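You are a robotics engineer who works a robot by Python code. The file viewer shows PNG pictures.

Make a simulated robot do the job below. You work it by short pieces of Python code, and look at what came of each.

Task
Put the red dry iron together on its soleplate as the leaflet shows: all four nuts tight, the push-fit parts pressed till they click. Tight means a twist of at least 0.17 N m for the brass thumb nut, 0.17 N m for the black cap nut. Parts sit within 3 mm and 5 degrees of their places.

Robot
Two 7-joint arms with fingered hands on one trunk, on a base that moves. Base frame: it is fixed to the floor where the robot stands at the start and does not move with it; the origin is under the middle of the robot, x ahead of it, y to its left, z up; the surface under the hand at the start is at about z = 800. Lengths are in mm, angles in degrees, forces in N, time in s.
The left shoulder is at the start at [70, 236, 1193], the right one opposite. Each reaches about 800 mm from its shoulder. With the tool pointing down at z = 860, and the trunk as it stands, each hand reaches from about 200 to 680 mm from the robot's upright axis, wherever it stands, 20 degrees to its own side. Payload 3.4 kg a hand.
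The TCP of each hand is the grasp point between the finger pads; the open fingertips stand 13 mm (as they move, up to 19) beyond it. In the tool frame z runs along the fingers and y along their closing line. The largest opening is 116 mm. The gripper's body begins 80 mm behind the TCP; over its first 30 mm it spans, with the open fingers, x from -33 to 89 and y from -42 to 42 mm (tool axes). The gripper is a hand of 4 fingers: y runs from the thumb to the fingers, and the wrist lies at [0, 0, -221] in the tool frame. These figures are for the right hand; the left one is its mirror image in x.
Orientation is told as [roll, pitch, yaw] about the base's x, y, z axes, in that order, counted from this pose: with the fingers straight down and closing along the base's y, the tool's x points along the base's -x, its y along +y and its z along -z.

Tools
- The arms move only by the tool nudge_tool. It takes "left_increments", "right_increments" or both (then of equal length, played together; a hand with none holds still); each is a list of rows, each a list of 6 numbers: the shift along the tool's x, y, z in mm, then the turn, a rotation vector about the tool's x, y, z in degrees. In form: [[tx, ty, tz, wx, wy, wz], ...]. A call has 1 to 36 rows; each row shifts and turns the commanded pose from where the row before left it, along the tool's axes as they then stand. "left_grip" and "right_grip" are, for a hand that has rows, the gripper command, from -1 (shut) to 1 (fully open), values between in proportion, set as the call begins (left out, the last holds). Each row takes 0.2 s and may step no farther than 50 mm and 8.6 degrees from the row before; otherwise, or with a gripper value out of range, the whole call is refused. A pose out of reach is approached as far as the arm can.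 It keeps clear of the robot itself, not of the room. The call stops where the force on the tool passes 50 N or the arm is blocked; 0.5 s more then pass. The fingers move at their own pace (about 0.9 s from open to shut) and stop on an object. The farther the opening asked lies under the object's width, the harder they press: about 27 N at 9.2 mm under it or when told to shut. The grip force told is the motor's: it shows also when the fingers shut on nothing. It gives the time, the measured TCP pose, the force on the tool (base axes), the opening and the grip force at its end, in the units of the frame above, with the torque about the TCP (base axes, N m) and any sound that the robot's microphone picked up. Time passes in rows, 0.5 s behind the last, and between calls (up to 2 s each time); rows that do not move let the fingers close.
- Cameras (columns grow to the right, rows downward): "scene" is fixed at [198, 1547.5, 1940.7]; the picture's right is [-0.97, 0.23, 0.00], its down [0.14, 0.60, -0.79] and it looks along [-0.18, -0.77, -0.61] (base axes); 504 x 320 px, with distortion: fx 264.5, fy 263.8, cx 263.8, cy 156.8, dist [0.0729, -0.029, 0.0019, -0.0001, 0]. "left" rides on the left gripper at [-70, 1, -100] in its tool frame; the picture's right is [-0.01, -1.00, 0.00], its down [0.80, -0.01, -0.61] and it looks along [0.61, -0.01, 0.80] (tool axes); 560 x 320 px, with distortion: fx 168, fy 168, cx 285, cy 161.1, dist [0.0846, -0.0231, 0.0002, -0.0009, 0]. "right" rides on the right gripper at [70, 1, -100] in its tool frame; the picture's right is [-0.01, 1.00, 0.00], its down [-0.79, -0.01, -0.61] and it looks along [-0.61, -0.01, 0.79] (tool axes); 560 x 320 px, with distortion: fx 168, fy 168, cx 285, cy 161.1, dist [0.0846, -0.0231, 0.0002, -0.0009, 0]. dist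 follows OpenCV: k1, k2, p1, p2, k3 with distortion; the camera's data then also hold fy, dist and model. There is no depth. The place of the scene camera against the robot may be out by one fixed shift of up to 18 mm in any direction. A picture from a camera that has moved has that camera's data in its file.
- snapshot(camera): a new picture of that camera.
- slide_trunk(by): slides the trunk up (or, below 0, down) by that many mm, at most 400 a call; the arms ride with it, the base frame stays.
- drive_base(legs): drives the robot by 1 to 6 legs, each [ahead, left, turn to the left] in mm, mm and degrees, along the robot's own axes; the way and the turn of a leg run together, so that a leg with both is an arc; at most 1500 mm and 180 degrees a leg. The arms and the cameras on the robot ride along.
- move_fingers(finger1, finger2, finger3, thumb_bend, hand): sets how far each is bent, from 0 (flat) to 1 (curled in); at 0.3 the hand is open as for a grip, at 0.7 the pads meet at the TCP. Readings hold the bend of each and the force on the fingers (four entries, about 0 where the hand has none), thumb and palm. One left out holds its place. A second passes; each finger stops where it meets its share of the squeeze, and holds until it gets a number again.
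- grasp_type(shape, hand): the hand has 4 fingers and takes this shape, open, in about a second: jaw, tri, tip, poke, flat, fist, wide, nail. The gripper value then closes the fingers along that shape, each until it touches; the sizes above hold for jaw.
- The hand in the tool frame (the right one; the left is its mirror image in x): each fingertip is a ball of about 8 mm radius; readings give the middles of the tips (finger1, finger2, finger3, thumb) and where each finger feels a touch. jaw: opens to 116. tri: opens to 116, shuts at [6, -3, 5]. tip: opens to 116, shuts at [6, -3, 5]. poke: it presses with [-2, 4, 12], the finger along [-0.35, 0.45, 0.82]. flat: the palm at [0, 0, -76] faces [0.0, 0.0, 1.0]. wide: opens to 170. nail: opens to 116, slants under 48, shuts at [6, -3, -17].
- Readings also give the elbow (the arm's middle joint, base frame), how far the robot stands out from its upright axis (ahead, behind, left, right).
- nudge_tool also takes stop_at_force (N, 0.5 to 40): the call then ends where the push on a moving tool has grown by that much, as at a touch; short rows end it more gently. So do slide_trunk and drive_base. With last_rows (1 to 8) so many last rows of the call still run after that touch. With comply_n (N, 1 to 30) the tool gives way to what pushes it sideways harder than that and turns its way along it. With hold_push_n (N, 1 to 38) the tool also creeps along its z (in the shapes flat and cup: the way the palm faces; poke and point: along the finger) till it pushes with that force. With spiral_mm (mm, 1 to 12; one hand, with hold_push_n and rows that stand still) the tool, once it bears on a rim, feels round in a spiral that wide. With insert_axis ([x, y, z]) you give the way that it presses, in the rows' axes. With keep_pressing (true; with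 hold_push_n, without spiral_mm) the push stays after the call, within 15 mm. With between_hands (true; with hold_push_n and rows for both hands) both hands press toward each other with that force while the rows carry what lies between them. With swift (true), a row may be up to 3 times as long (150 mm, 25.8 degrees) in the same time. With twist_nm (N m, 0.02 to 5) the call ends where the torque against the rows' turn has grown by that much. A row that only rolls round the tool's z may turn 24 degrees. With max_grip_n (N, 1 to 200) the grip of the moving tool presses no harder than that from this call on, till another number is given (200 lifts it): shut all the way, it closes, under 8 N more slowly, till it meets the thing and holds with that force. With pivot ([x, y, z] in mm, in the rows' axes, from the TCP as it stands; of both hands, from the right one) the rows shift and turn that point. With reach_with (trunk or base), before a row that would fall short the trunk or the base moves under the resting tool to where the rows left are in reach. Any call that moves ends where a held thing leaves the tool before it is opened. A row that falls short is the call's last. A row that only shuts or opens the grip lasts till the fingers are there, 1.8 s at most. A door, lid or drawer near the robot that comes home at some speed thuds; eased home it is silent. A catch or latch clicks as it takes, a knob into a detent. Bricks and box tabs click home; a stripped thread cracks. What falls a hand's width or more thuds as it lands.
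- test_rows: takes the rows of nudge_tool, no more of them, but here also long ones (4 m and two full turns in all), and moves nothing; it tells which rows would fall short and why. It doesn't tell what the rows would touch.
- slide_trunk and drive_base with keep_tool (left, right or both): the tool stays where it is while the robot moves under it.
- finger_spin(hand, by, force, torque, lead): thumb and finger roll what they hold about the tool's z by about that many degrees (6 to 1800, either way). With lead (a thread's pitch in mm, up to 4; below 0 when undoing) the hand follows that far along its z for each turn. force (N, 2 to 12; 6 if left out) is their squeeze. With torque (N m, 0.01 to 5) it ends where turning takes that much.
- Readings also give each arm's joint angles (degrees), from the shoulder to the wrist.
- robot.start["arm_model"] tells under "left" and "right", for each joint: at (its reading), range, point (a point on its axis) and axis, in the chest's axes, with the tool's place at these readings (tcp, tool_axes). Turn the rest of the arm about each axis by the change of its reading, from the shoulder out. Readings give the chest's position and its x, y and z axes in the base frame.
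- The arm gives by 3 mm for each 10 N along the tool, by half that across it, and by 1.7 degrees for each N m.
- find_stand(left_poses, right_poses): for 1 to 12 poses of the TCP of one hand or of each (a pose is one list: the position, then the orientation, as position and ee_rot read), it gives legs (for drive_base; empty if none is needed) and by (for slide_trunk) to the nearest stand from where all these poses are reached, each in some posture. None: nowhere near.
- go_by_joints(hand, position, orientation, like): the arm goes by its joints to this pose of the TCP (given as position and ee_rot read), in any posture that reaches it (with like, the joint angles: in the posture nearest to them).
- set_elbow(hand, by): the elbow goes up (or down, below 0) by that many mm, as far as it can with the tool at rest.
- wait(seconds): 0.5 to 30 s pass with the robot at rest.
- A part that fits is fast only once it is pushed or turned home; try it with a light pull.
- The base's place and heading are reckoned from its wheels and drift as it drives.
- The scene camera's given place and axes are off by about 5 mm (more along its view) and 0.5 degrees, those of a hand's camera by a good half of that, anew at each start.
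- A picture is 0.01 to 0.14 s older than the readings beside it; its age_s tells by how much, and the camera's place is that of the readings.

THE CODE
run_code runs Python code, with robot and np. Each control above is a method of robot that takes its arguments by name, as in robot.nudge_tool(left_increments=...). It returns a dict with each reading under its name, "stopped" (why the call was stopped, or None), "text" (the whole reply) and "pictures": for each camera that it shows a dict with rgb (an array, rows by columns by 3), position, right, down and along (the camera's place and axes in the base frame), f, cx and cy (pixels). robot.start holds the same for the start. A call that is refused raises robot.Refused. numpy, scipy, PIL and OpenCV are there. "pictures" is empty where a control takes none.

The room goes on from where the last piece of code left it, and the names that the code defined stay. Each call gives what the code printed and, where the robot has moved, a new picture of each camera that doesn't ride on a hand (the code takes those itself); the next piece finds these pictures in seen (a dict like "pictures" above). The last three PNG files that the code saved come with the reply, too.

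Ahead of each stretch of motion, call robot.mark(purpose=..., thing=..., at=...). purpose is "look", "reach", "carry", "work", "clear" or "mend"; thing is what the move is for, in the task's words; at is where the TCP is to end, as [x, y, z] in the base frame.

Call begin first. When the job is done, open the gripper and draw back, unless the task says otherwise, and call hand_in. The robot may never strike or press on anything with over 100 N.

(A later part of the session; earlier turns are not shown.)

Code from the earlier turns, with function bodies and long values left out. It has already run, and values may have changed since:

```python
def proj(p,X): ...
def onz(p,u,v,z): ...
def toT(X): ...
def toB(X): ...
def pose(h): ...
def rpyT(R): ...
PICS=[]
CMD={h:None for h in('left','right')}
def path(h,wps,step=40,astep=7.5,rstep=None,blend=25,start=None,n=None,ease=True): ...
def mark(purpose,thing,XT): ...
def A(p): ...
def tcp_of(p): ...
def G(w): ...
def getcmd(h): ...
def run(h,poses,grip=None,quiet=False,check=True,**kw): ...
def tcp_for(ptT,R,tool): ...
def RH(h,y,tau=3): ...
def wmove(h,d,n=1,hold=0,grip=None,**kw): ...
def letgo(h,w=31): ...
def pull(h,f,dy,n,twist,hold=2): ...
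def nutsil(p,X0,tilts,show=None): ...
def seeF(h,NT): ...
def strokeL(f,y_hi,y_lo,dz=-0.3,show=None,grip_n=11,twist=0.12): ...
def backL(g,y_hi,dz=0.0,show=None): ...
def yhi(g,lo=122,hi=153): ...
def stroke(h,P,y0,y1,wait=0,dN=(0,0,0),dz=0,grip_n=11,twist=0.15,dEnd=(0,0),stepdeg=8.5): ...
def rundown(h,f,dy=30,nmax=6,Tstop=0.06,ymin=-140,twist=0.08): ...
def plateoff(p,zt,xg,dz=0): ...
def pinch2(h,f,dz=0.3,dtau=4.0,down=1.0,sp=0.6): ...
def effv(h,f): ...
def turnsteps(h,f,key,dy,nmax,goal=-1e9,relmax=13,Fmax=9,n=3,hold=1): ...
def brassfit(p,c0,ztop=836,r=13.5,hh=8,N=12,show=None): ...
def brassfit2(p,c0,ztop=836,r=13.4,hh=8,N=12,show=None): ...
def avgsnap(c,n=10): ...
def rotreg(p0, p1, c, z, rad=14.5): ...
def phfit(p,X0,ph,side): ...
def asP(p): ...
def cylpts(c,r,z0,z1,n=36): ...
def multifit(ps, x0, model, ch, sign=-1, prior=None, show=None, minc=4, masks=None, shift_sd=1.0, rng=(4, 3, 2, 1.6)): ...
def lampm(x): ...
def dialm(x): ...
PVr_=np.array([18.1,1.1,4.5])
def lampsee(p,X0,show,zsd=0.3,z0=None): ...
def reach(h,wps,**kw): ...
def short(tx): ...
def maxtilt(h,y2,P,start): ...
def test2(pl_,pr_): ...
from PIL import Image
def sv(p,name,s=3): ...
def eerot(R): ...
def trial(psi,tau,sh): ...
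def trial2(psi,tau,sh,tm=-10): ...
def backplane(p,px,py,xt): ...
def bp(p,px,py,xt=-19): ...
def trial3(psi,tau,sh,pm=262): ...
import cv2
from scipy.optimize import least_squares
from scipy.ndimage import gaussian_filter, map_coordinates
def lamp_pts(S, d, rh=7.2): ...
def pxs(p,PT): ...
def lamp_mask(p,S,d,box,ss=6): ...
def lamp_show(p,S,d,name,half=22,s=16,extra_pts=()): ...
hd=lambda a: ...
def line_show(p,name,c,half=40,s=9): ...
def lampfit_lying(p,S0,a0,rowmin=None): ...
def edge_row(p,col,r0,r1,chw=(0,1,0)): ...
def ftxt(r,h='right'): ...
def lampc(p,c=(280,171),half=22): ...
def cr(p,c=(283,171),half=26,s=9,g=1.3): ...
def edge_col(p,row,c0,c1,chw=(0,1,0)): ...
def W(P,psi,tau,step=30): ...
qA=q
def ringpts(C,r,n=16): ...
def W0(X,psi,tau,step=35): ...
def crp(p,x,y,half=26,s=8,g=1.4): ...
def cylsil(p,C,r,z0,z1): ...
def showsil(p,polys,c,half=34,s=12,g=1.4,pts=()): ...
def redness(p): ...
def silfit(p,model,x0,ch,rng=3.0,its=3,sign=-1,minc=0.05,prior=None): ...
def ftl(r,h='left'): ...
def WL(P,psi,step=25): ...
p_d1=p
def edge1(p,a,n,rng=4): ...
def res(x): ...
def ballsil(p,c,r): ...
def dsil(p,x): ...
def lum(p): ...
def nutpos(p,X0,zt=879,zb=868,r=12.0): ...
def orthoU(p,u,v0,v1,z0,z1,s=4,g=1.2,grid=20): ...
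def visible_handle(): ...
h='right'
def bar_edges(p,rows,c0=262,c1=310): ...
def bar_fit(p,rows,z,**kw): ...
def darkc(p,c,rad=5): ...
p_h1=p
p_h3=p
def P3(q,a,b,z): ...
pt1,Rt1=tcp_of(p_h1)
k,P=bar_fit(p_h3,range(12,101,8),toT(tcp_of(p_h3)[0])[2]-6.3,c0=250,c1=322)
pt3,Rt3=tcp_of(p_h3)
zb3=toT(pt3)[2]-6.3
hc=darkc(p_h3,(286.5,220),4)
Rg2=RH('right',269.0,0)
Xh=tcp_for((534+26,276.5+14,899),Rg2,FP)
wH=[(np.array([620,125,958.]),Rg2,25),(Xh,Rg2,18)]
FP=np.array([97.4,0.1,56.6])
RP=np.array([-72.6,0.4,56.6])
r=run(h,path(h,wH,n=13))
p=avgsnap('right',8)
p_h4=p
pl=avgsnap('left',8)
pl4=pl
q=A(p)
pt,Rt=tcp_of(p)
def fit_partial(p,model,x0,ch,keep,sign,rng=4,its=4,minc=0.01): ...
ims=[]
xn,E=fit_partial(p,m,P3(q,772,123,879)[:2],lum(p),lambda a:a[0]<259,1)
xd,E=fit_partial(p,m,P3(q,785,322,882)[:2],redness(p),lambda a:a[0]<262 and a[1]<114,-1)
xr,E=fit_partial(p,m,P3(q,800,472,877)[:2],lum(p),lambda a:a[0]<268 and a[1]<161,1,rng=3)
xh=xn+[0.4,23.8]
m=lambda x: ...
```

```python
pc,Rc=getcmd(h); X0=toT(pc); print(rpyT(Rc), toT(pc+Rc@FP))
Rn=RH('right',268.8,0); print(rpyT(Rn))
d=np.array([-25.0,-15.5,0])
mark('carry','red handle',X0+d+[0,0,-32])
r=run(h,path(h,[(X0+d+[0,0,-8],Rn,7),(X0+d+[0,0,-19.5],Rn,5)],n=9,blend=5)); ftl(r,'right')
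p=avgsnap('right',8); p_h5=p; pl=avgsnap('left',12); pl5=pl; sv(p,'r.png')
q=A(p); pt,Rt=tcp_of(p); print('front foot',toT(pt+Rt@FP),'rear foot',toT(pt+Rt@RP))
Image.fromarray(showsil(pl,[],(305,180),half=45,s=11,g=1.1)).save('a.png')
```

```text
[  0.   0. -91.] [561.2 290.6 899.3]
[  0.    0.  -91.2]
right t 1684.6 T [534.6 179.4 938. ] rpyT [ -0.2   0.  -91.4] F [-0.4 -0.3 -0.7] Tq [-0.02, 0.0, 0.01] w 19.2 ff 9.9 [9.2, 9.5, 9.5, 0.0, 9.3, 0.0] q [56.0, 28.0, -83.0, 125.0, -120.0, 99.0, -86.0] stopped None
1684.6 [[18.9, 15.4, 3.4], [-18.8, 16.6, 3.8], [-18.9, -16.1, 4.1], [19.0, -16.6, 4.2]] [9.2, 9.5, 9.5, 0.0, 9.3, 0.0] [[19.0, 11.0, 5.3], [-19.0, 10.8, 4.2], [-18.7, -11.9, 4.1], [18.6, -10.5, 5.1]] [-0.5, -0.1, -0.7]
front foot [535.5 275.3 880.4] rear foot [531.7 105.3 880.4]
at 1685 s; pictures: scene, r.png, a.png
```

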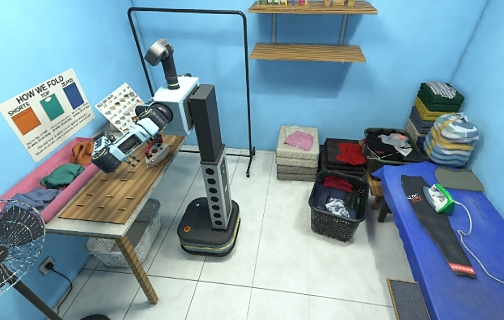

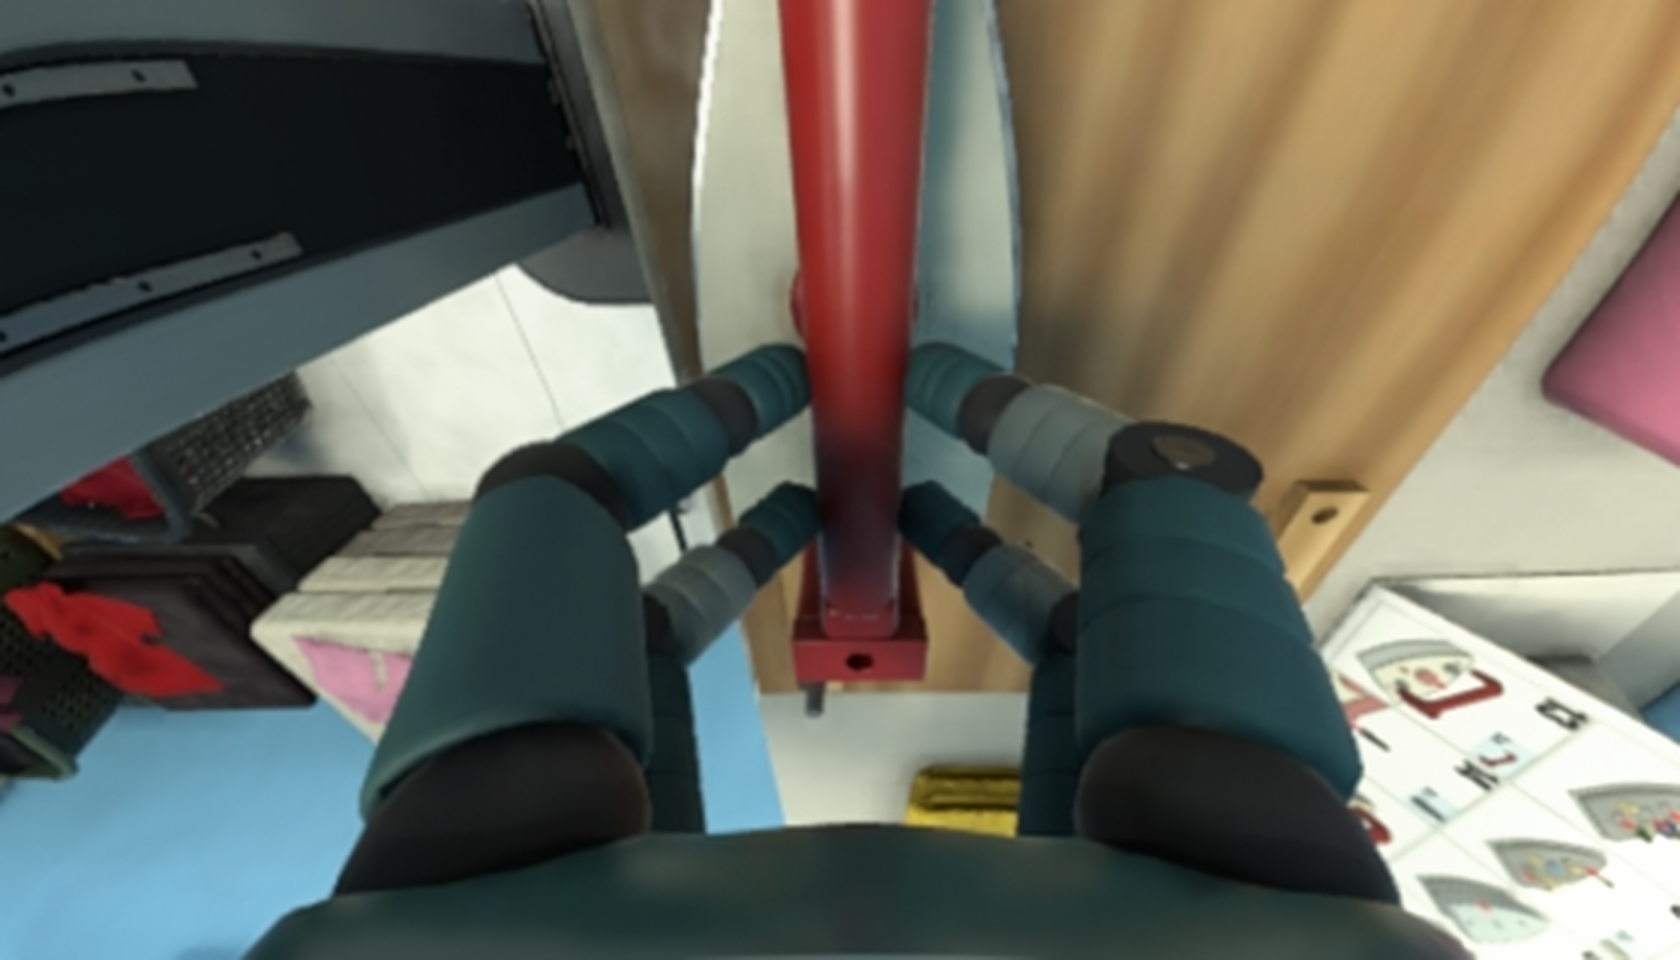

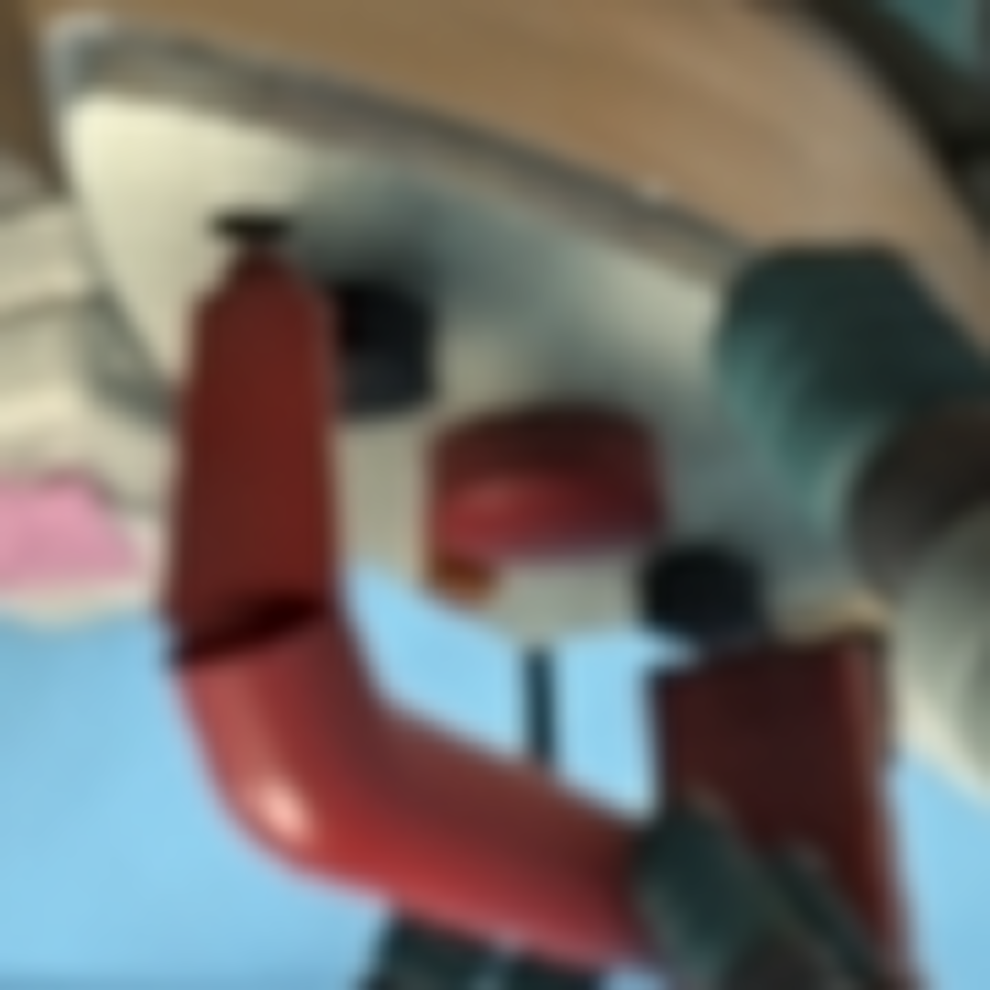

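```python
def ortho_line(p,z):
    q=A(p); g=p['rgb'].astype(float)
    out=[]
    for row in (6,20,40,60,80,100,112,157,166):
        v=(g[row-1:row+2,:,2]).mean(0)  # blue channel: plate bright vs board dark
        v=gaussian_filter(v,0.6); d=np.diff(v)
        a=225+np.argmax(d[225:250]); b=322+np.argmin(d[322:345])
        wa=np.clip(d[a-2:a+3],0,None); wb=np.clip(-d[b-2:b+3],0,None)
        ca=0.5+(wa*np.arange(a-2,a+3)).sum()/wa.sum(); cb=0.5+(wb*np.arange(b-2,b+3)).sum()/wb.sum()
        Pa,Pb=toT(onz(q,ca,row,z)),toT(onz(q,cb,row,z)); out.append([row,ca,cb,Pa[0],Pb[0],(Pa[0]+Pb[0])/2,(Pa[1]+Pb[1])/2])
    return np.array(out)
O=ortho_line(p,864); print(O.round(1))
F_,R_=toT(pt+Rt@FP),toT(pt+Rt@RP); print('peg line at these v',np.interp(O[:,6],[R_[1],F_[1]],[R_[0],F_[0]]).round(1))
Image.fromarray(showsil(p,[],(286,100),half=64,s=8,g=1.1)).save('a.png')
print('dial edges',P3(q,790,305,882),P3(q,918,305,882))
Image.fromarray(showsil(pl,[],(284,162),half=16,s=28,g=1.3)).save('b.png')
```

```text
[[  6.  235.8 331.5 500.1 569.3 534.7 256.2]
 [ 20.  233.9 333.9 496.9 572.3 534.6 248.7]
 [ 40.  232.1 336.6 492.7 576.3 534.5 236.9]
 [ 60.  230.4 338.4 487.9 580.1 534.  223.5]
 [ 80.  230.2 337.  484.  581.6 532.8 208.2]
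 [100.  231.8 338.1 481.1 585.7 533.4 190.5]
 [112.  232.5 338.7 479.  588.3 533.7 178.4]
 [157.  240.5 330.7 475.8 588.  531.9 121.2]
 [166.  242.5 328.9 475.6 587.6 531.6 106.8]]
peg line at these v [535.  534.9 534.6 534.3 534.  533.6 533.3 532.1 531.7]
dial edges [514.2 196.  882. ] [552.  194.8 882. ]
at 1685 s; pictures: a.png, b.png
```

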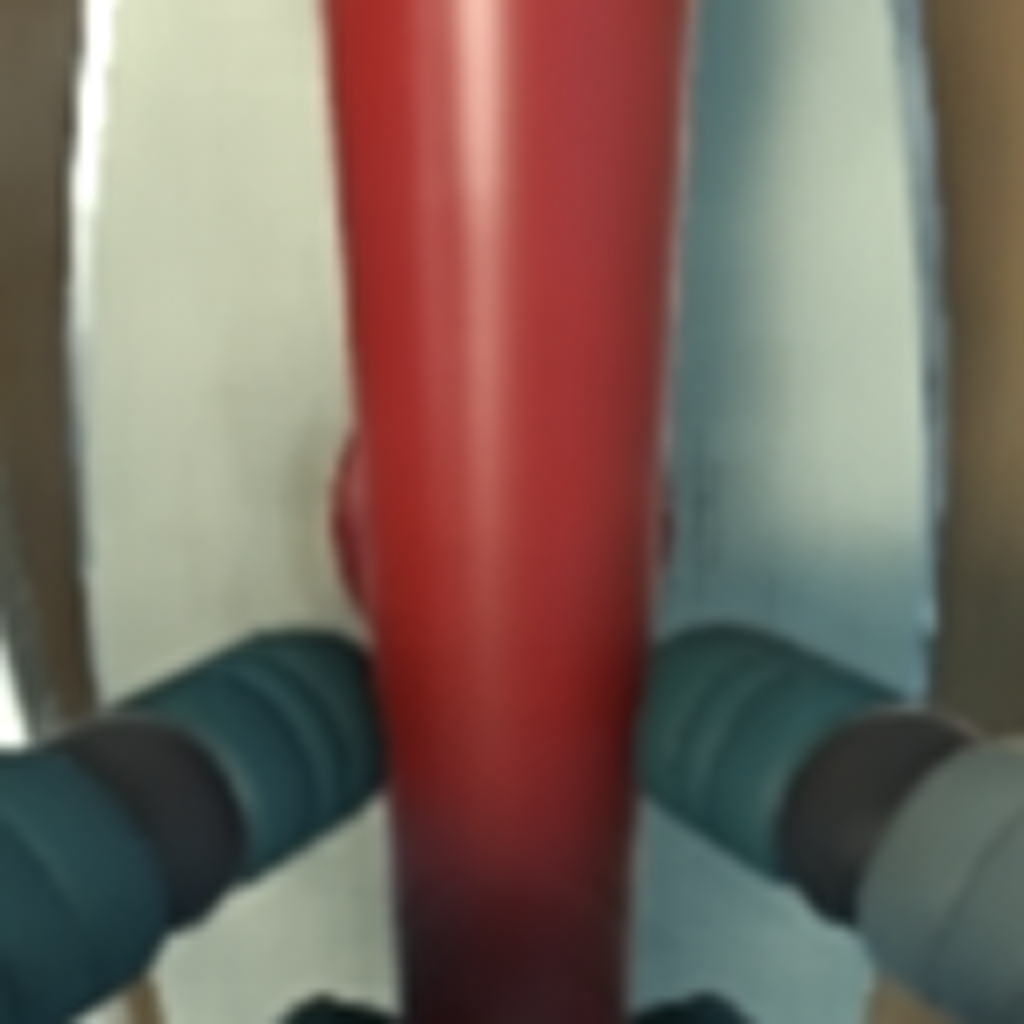

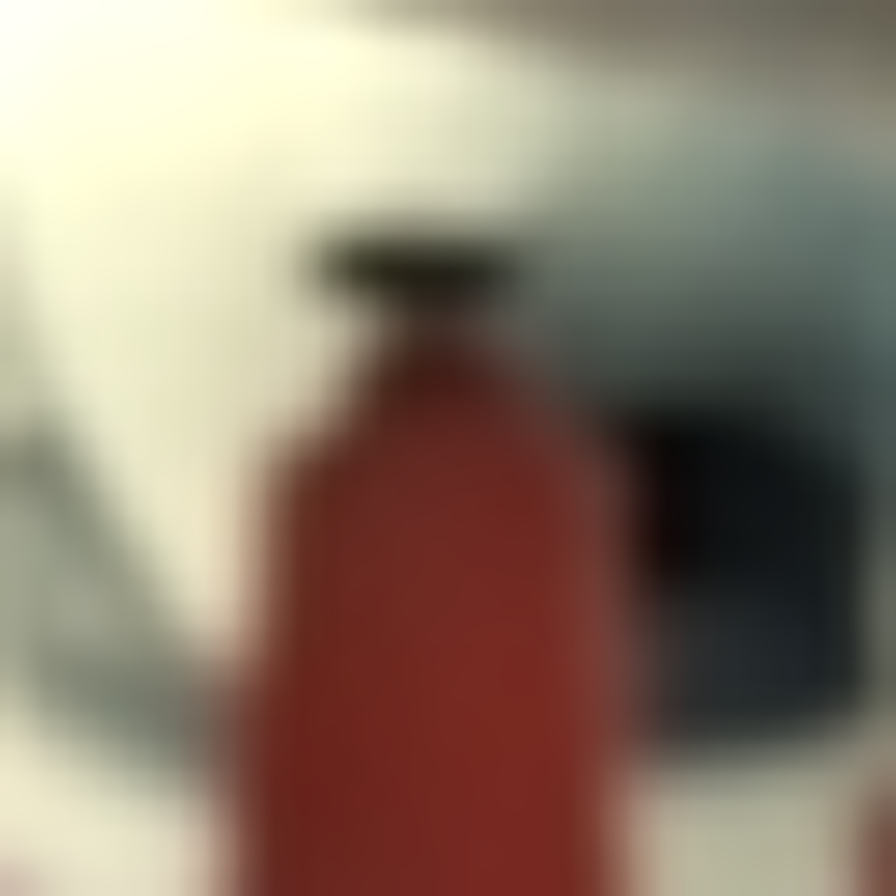

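```python
r=wmove(h,[-0.4,0.9,-2.5],n=2)
r=wmove(h,[0,0,-13],n=16,stop_at_force=3); ftl(r,'right'); print(r['right_torque'])
p=avgsnap('right',4); pl=avgsnap('left',10)
pt,Rt=tcp_of(p); print('front foot',toT(pt+Rt@FP),'rear foot',toT(pt+Rt@RP))
Image.fromarray(showsil(pl,[],(305,180),half=45,s=11,g=1.1)).save('a.png')
```

```text
right t 1685.7 T [533.  180.  933.7] rpyT [ -0.2   0.  -91.4] F [ 0.   0.  -0.3] Tq [-0.02, 0.02, 0.0] w 19.1 ff 10.0 [9.5, 9.0, 9.6, 0.0, 8.8, 0.0] q [56.0, 27.0, -84.0, 125.0, -120.0, 98.0, -86.0] stopped None
right t 1688.7 T [532.8 179.  925.9] rpyT [ -0.2   0.  -91.3] F [-0.1 -1.4 -1. ] Tq [0.02, -0.02, 0.01] w 19.2 ff 9.9 [9.4, 9.1, 9.0, 0.0, 9.7, 0.1] q [56.0, 28.0, -84.0, 124.0, -121.0, 97.0, -86.0] stopped stopped in row 13 (right hand): the force on the tool changed by as much as was asked; the commanded pose now lies on the row's line, as far along as the tool got
1688.7 [[18.9, 15.4, 3.4], [-18.8, 16.6, 3.8], [-18.9, -16.5, 4.8], [19.2, -17.8, 4.4]] [9.4, 9.1, 9.0, 0.0, 9.7, 0.1] [[19.3, 11.6, 4.1], [-19.0, 10.7, 4.4], [-18.9, -11.2, 5.0], [18.6, -10.6, 6.2]] [-0.6, -1.3, -1.0]
[0.01, -0.03, 0.01]
front foot [533.9 275.6 870. ] rear foot [530.3 105.6 869.9]
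at 1689 s; pictures: scene, a.png
```

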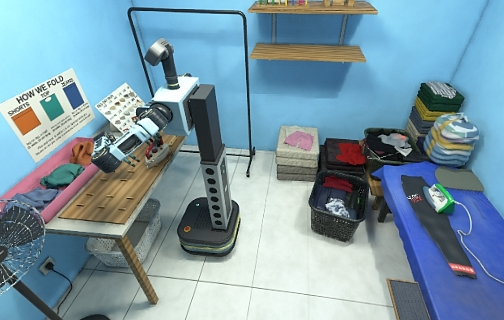

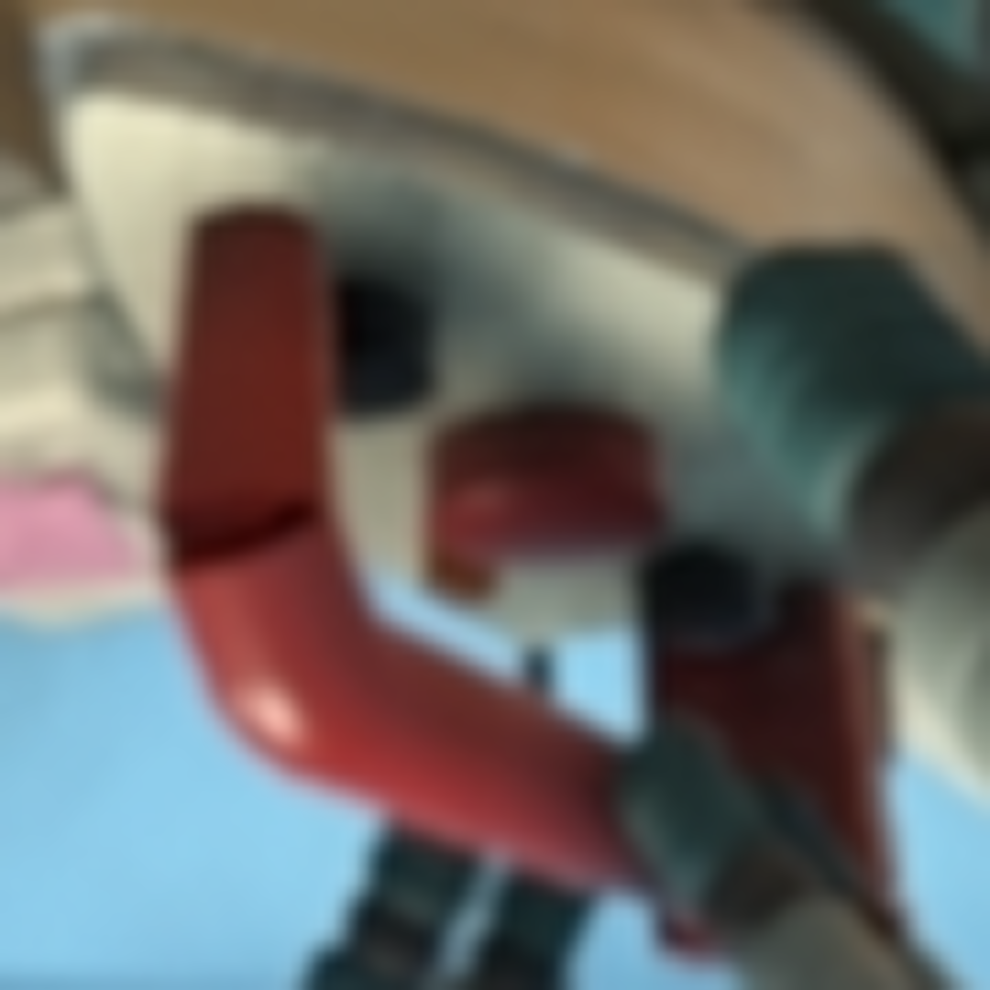

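```python
mark('work','red handle',toT(getcmd(h)[0])+[0,0,-3])
r=wmove(h,[0,0,-9],n=14,stop_at_force=20,max_grip_n=16); ftl(r,'right'); print(r['right_torque'],r.get('heard'))
p=avgsnap('right',4); pl=avgsnap('left',10)
pt,Rt=tcp_of(p); print('front foot',toT(pt+Rt@FP),'rear foot',toT(pt+Rt@RP), darkc(p,(286.5,220),4))
Image.fromarray(showsil(pl,[],(305,180),half=45,s=11,g=1.1)).save('a.png')
```

```text
right t 1692.0 T [533.6 179.2 923.6] rpyT [  0.    0.1 -91.3] F [ 0.6 -2.3 17.2] Tq [-0.02, 0.02, -0.01] w 19.7 ff 16.2 [17.0, 16.3, 16.1, 0.1, 16.1, 0.0] q [56.0, 28.0, -85.0, 124.0, -122.0, 97.0, -86.0] stopped None
  | heard: snap
1692.0 [[18.9, 15.4, 3.4], [-18.8, 16.6, 3.8], [-19.5, -16.7, 3.9], [18.9, -15.8, 4.5]] [17.0, 16.3, 16.1, 0.1, 16.1, 0.0] [[18.6, 10.9, 4.4], [-18.8, 11.9, 3.9], [-19.0, -11.0, 4.0], [19.5, -11.3, 4.4]] [-0.2, -2.4, 17.2]
[-0.01, 0.02, -0.01] snap
front foot [532.9 275.7 868.7] rear foot [529.4 105.8 868. ] [285.9 221. ]
at 1692 s; pictures: scene, a.png
```

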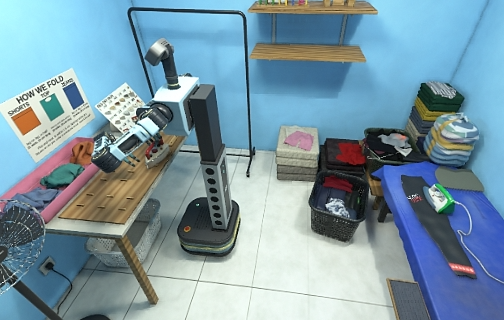

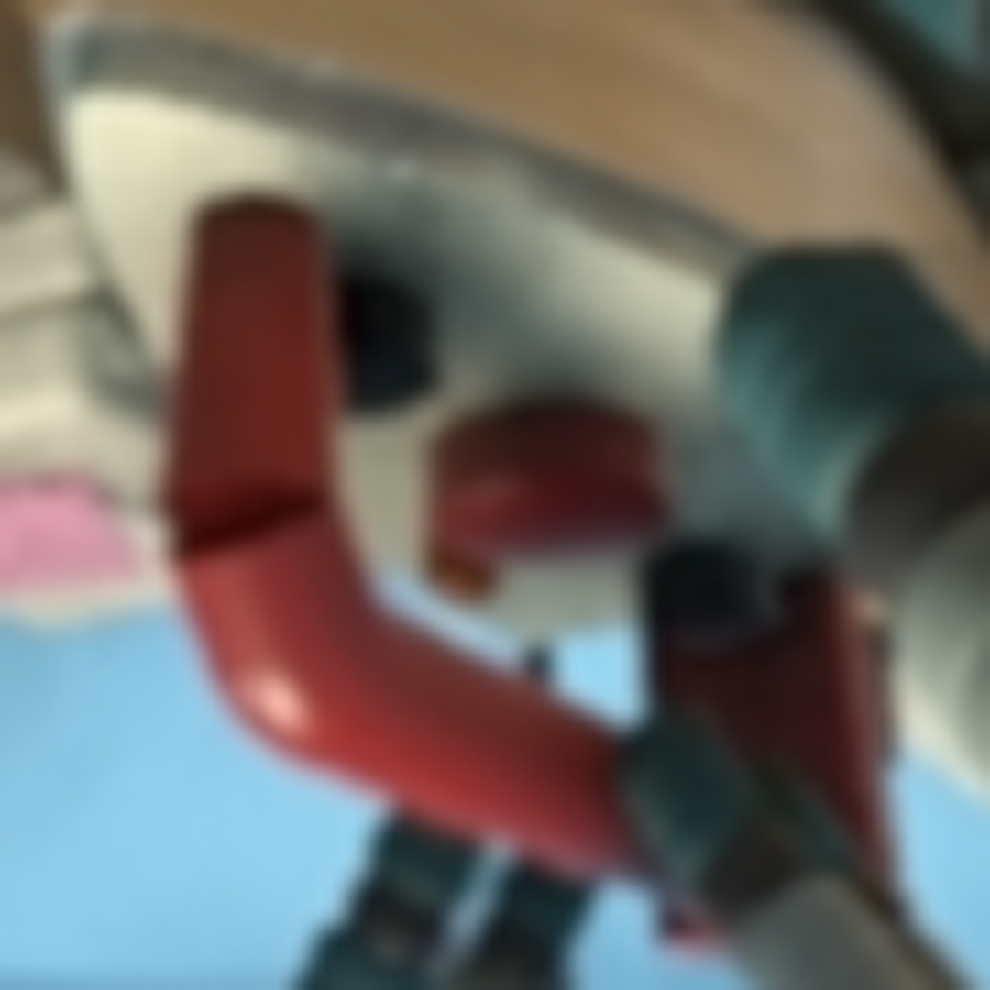

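```python
r=wmove(h,[0,0,-4],n=6,stop_at_force=13); ftl(r,'right'); print(r['right_torque'],r.get('heard'))
p=avgsnap('right',4); pl2=avgsnap('left',10)
pt,Rt=tcp_of(p); print('front foot',toT(pt+Rt@FP),'rear foot',toT(pt+Rt@RP), darkc(p,(286.5,220),4))
ql=A(pl2)
Hf=toT(onz(ql,*darkc(pl4,(282.3,155),4),867)); print(Hf)
Image.fromarray(np.hstack([showsil(pl2,[cylsil(ql,Hf,8,867,867.1)],(284,162),half=16,s=22,g=1.3),showsil(pl2,[],(328,192),half=16,s=22,g=1.8)])).save('a.png')
```

```text
right t 1693.3 T [534.2 179.4 923.8] rpyT [  0.    0.1 -91.4] F [-2.  -3.1 22.9] Tq [-0.02, 0.06, -0.02] w 20.7 ff 16.3 [17.4, 17.4, 17.5, 0.0, 18.3, 0.1] q [56.0, 28.0, -85.0, 123.0, -122.0, 97.0, -86.0] stopped None
1693.3 [[18.9, 15.4, 3.4], [-18.8, 16.6, 3.8], [-19.5, -16.7, 3.9], [18.3, -16.0, 2.7]] [17.4, 17.4, 17.5, 0.0, 18.3, 0.1] [[18.8, 10.5, 4.2], [-19.4, 10.7, 3.6], [-18.6, -11.0, 3.8], [17.9, -11.5, 2.8]] [-3.0, -2.2, 22.9]
[0.0, 0.06, -0.02] None
front foot [535.1 276.  866. ] rear foot [531.3 106.  865.4] [285.7 222.2]
[529.2 270.4 867. ]
at 1693 s; pictures: scene, a.png
```

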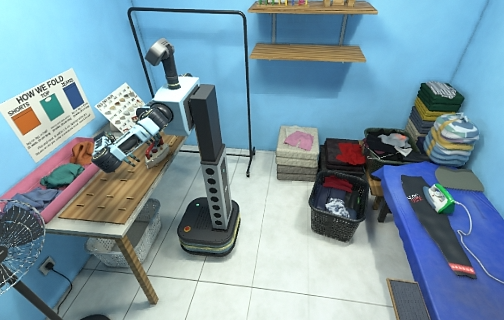

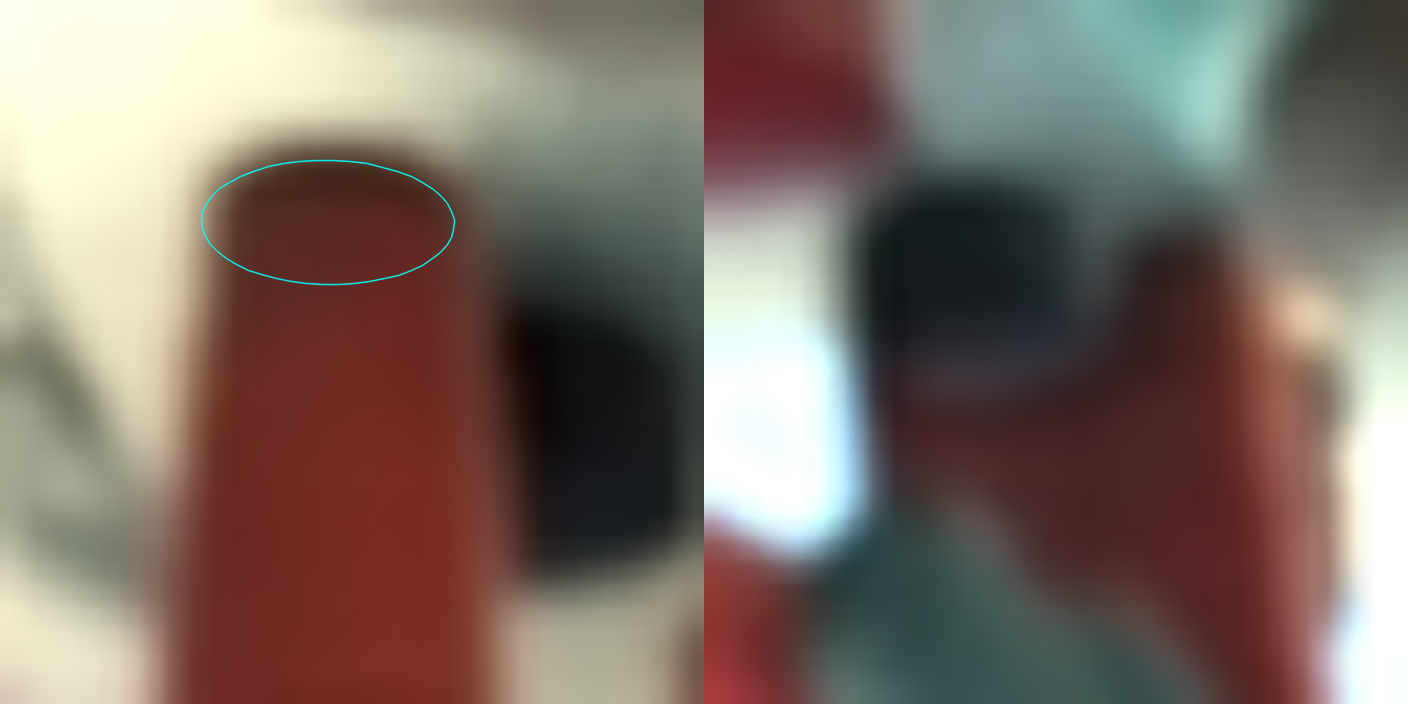

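```python
print(toT(getcmd(h)[0]),toT(pose(h)[0]), CMD[h] is None)
r=wmove(h,[0,0,5],n=5,hold=2); print(r.get('right_mean force'))
```

```text
[533.8 178.7 913.7] [534.2 179.4 923.8] True
right t 1694.8 T [534.2 179.4 924. ] rpyT [ -0.1   0.1 -91.4] F [-0.2 -2.3  9.3] Tq [0.0, 0.02, 0.0] w 20.7 ff 16.2 [16.8, 16.9, 16.5, 0.0, 17.5, 0.0] q [56.0, 28.0, -85.0, 124.0, -122.0, 97.0, -86.0] stopped None
[-1.68, -1.45, 8.44]
at 1695 s; pictures: scene
```

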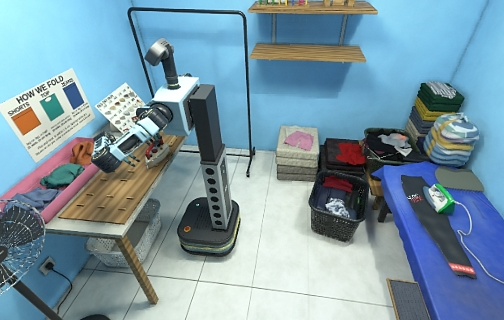

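```python
r=wmove(h,[0,0,4.3],n=6,hold=3); print(r.get('right_mean force'),r.get('heard'),r['right_torque'])
pl3=avgsnap('left',10)
Image.fromarray(np.hstack([showsil(pl3,[cylsil(ql,Hf,8,867,867.1)],(284,162),half=16,s=22,g=1.3),showsil(pl3,[],(328,192),half=16,s=22,g=1.8)])).save('a.png')
```

```text
right t 1696.7 T [533.6 178.4 923.2] rpyT [ -0.2   0.  -91.3] F [-2.4  1.7 -0.3] Tq [-0.0, 0.03, 0.03] w 20.6 ff 15.6 [15.2, 15.2, 15.9, 0.0, 17.2, 0.0] q [56.0, 28.0, -85.0, 124.0, -121.0, 97.0, -86.0] stopped None
[-1.56, 1.67, 0.16] None [0.01, 0.03, 0.03]
at 1697 s; pictures: scene, a.png
```

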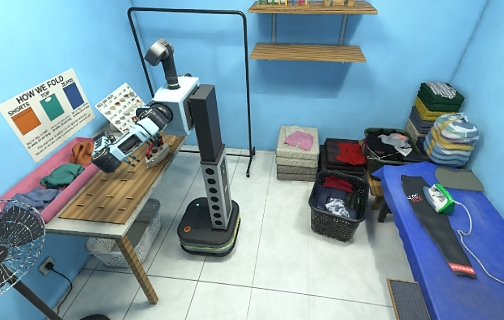

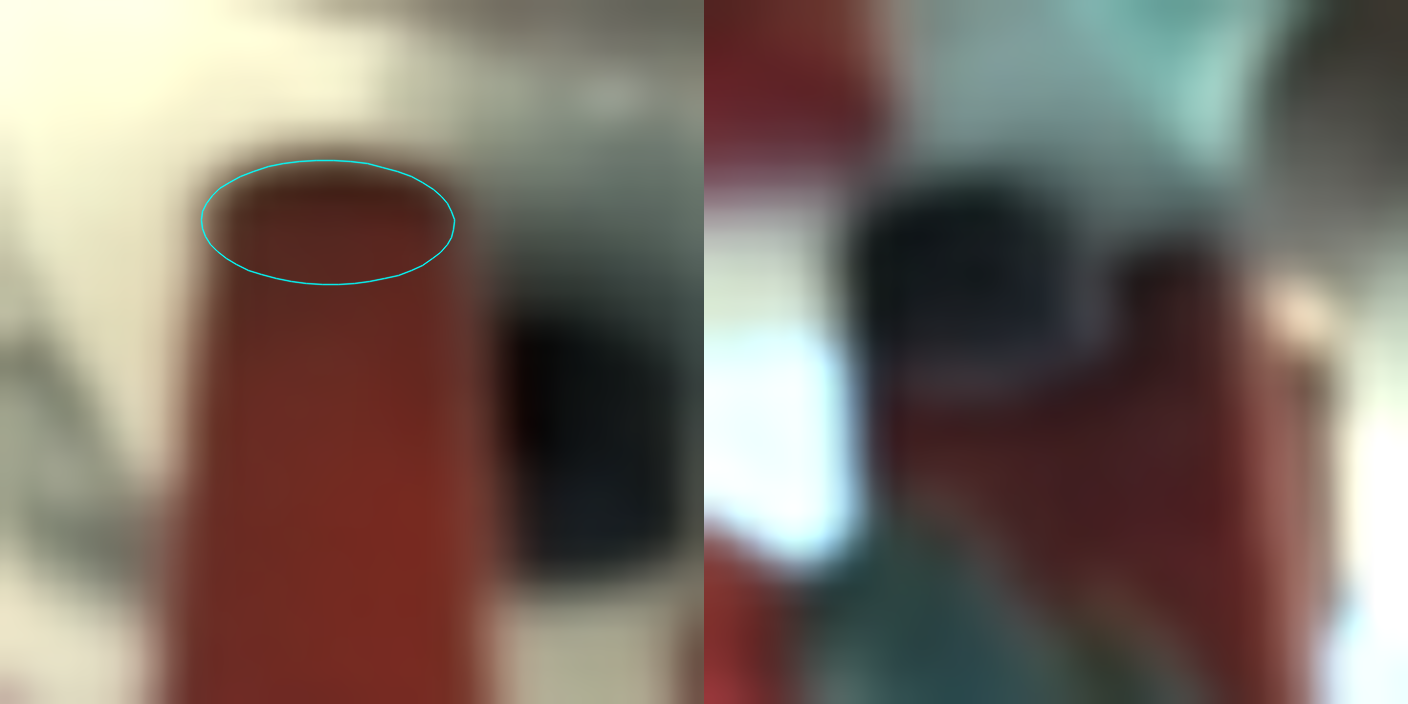

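```python
r=wmove(h,[0,0,1.7],n=3,hold=3); print(r.get('right_mean force'),r.get('heard'),r['right_torque'])
pl3=avgsnap('left',10)
Image.fromarray(np.hstack([showsil(pl3,[cylsil(ql,Hf,8,867,867.1)],(284,162),half=16,s=22,g=1.3),showsil(pl3,[],(328,192),half=16,s=22,g=1.8)])).save('a.png')
```

```text
right t 1698.0 T [533.6 178.4 923.4] rpyT [ -0.2   0.  -91.3] F [-1.5 -0.1 -5.2] Tq [0.0, -0.01, -0.02] w 20.8 ff 15.7 [15.2, 15.1, 14.9, 0.1, 16.4, 0.1] q [56.0, 28.0, -85.0, 124.0, -122.0, 97.0, -86.0] stopped None
[-0.85, 0.05, -5.03] None [0.0, -0.01, -0.02]
at 1698 s; pictures: scene, a.png
```

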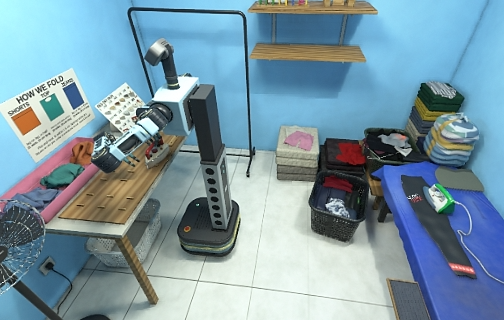

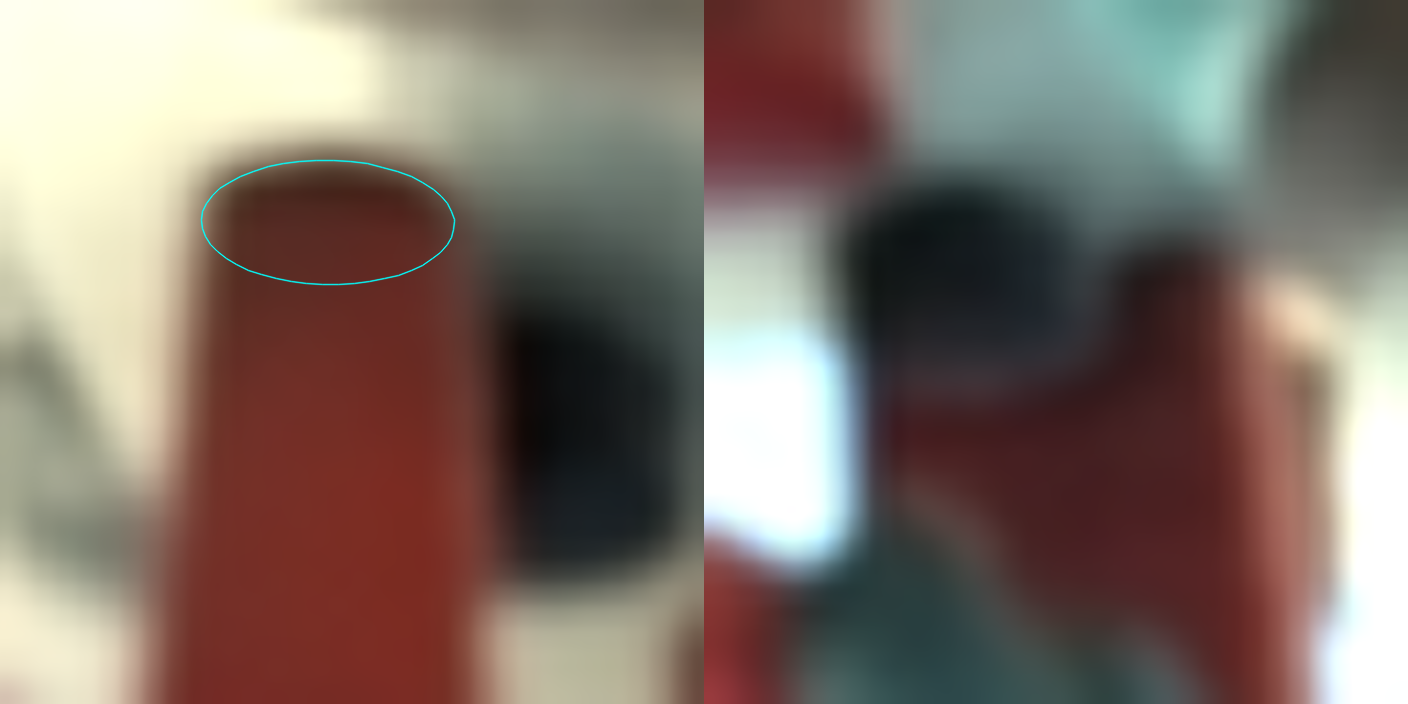

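```python
X0=toT(getcmd(h)[0]); mark('clear','red handle',X0+[0,0,35])
r=wmove(h,[0,0,-1.6],n=1)
r=wmove(h,[0,0,0],n=1,hold=2,grip=G(40),max_grip_n=200); ftl(r,'right')
SV=np.array([499,-65,848.])
cands=[]
for i,p in enumerate(PICS):
    if p.get('cam') not in ('left','right'): continue
    C=toT(np.array(p['position'])); d=SV-C; dist=np.linalg.norm(d); el=np.degrees(np.arcsin(-d[2]/dist))
    if np.dot(toB(SV)-np.array(p['position']),np.array(p['along']))<30: continue
    uv=proj(A(p),toB(SV))
    if 25<uv[0]<535 and 20<uv[1]<245 and dist<330:
        x,y=int(uv[0]),int(uv[1]); c=p['rgb'][y-1:y+2,x-1:x+2].astype(float).reshape(-1,3).mean(0)
        if c.max()<95 and abs(c[0]-c[1])<10: cands.append((round(dist/np.cos(np.radians(el))),round(el),round(dist),i,p['cam'],x,y))
cands.sort(); print(cands[:24])
def orthoV(p,C,z0,z1,half=22,s=7,g=1.5):
    q=A(p); cam=toT(np.array(q['position'])); d=np.array([C[0]-cam[0],C[1]-cam[1]]); d/=np.linalg.norm(d); e=np.array([d[1],-d[0]])
    aa=np.arange(-half,half,1/s); zz=np.arange(z1,z0,-1/s); Aa,Zz=np.meshgrid(aa,zz)
    P=np.c_[C[0]+Aa.ravel()*e[0],C[1]+Aa.ravel()*e[1],Zz.ravel()]
    o=toB(np.zeros(3)); M=np.array([toB(k)-o for k in np.eye(3)]); uv=proj(q,P@M+o)
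    im=cv2.remap(np.clip(p['rgb'].astype(np.float32)*g,0,255),uv[:,0].reshape(Aa.shape).astype(np.float32),uv[:,1].reshape(Aa.shape).astype(np.float32),cv2.INTER_CUBIC)
    im=np.clip(im,0,255).astype(np.uint8).copy()
    for z in range(int(np.ceil(z0/10))*10,int(z1),10):
        cv2.putText(im,str(z),(2,int((z1-z)*s)),0,0.4,(255,255,0),1)
        for a in (-10,0,10): cv2.drawMarker(im,(int((a+half)*s),int((z1-z)*s)),(0,255,255),cv2.MARKER_CROSS,6,1)
    return im
ims=[orthoV(PICS[c[3]],SV,808,888) for c in cands[:12]]
Image.fromarray(np.vstack([np.hstack(ims[:6]),np.hstack(ims[6:12])])).save('a.png')
```

```text
right t 1698.4 T [533.6 178.4 923.4] rpyT [ -0.2   0.  -91.3] F [-1.5 -0.1 -3.5] Tq [-0.01, -0.0, -0.02] w 20.8 ff 15.5 [15.1, 15.1, 14.9, 0.1, 16.4, 0.0] q [56.0, 28.0, -85.0, 124.0, -122.0, 97.0, -86.0] stopped None
right t 1699.8 T [533.8 178.9 923.6] rpyT [ -0.2   0.  -91.4] F [0.1 0.  0.1] Tq [0.0, -0.01, -0.01] w 39.9 ff 0.0 [0.0, 0.1, 0.0, 0.0, 0.0, 0.1] q [56.0, 28.0, -85.0, 124.0, -122.0, 97.0, -86.0] stopped None
1699.8 [[18.0, 28.1, 4.2], [-19.7, 27.5, 4.2], [-19.0, -28.1, 3.9], [17.8, -27.7, 5.4]] [0.0, 0.1, 0.0, 0.0, 0.0, 0.1] None [0.1, 0.0, 0.1]
[(177, 39, 137, 758, 'right', 449, 134), (180, 40, 138, 759, 'right', 444, 135), (180, 40, 138, 760, 'right', 445, 135), (187, 41, 141, 761, 'right', 439, 131), (216, 46, 151, 757, 'right', 427, 115), (271, 49, 177, 701, 'right', 416, 111), (271, 49, 177, 717, 'right', 418, 110), (271, 49, 177, 719, 'right', 418, 110), (271, 49, 177, 721, 'right', 418, 110), (271, 49, 177, 746, 'right', 418, 110), (272, 49, 177, 668, 'right', 415, 111), (272, 49, 178, 660, 'right', 418, 110), (272, 49, 178, 714, 'right', 418, 110), (296, 29, 258, 554, 'right', 492, 154), (297, 29, 260, 553, 'right', 496, 156), (298, 29, 260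, 551, 'right', 489, 158), (299, 29, 261, 550, 'right', 490, 156), (299, 29, 261, 552, 'right', 490, 156), (306, 29, 268, 501, 'right', 305, 224), (307, 14, 298, 402, 'left', 254, 203), (308, 29, 270, 500, 'right', 294, 225), (309, 15, 299, 401, 'left', 256, 200), (309, 29, 271, 497, 'right', 294, 226), (309, 47, 209, 755, 'right', 300, 174)]
at 1700 s; pictures: scene, a.png
```

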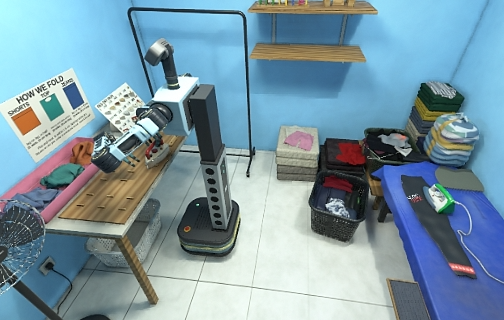

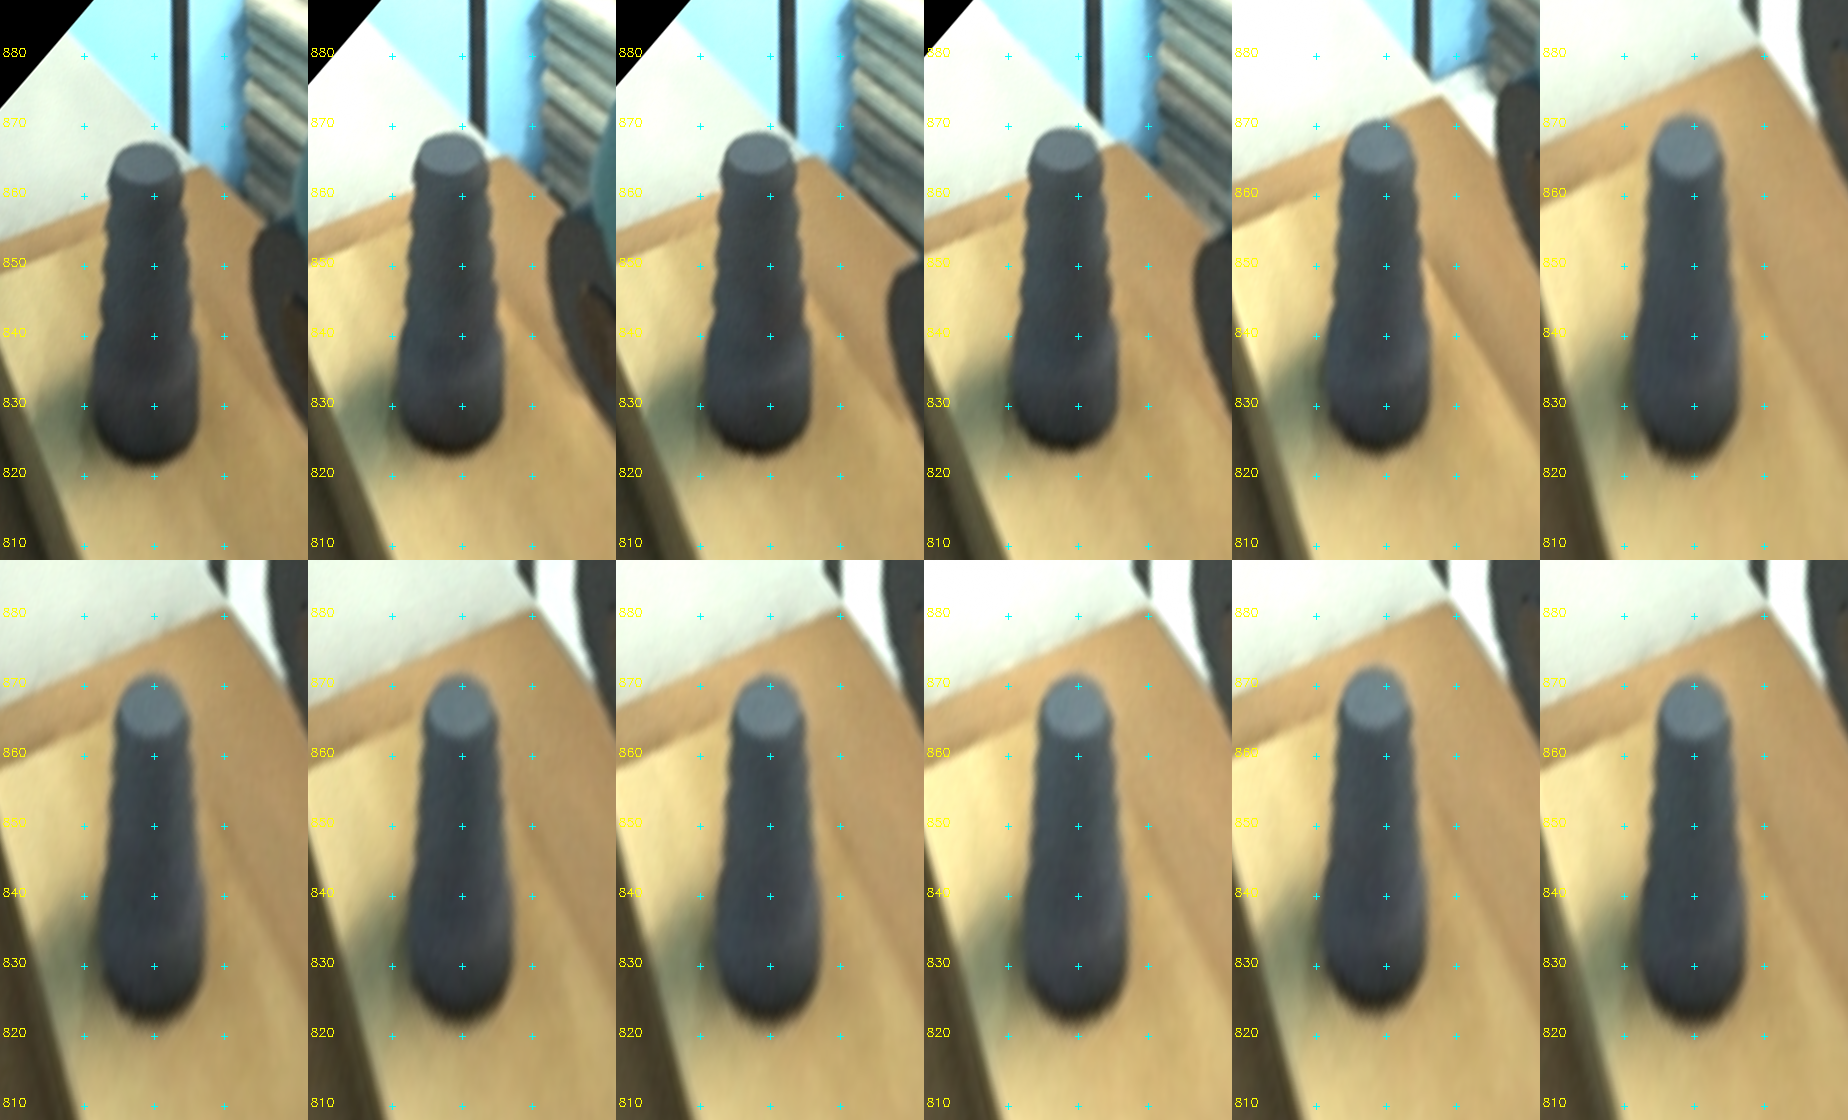

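```python
ims=[orthoV(PICS[i],SV,808,888,s=6) for i in (554,501,402,755)]+[orthoV(x_,SV,808,888,s=6) for x_ in (p_h4,p_d1,qA)]
Image.fromarray(np.hstack(ims)).save('a.png')
for i in (554,501,402,755): print(i,toT(np.array(PICS[i]['position'])).round(0))
pc,Rc=getcmd(h); X0=toT(pc)
for psi in (270,240,210,180):
    Rs=RH('right',psi,0); Rm=RH('right',(268+psi)/2,0)
    w=[(X0+[0,0,36],Rc,14),(np.array([545,50,960.]),Rm,35),(tcp_for((499,-65,890),Rs,PVr_),Rs,30),(tcp_for((499,-65,843),Rs,PVr_),Rs,30),(tcp_for((499,-65,880),Rs,PVr_),Rs,30),(tcp_for((535,20,965),Rs,PVr_),Rs,30),(tcp_for((530,104,975),Rs,PVr_),Rs,30),(tcp_for((530,104,945),Rs,PVr_),Rs,30)]
    print(psi,reach(h,w))
```

```text
554 [591. 140. 974.]
501 [544. 166. 977.]
402 [525. 223. 920.]
755 [ 639.  -48. 1002.]
270 (23, 'every row is in reach')
240 (23, 'right hand would fall short: row 16, 17, 18 (row 16: joint 4 at its end (1 is at the shoulder); short by 7.0 mm and 0.0 degrees; another posture of the arm reaches the last pose; with reach_with the robot looks for a place from which the rows are in reach)')
210 (24, 'right hand would fall short: row 16, 17, 18, 19 (row 16: joint 4 at its end (1 is at the shoulder); short by 4.0 mm and 0.0 degrees; another posture of the arm reaches the last pose; with reach_with the robot looks for a place from which the rows are in reach)')
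180 (26, 'right hand would fall short: row 13, 19, 20, 22 (row 13: joint 4 at its end (1 is at the shoulder); short by 13.0 mm and 4.0 degrees; another posture of the arm reaches the last pose; with reach_with the robot looks for a place from which the rows are in reach)')
at 1700 s; pictures: scene, a.png
```

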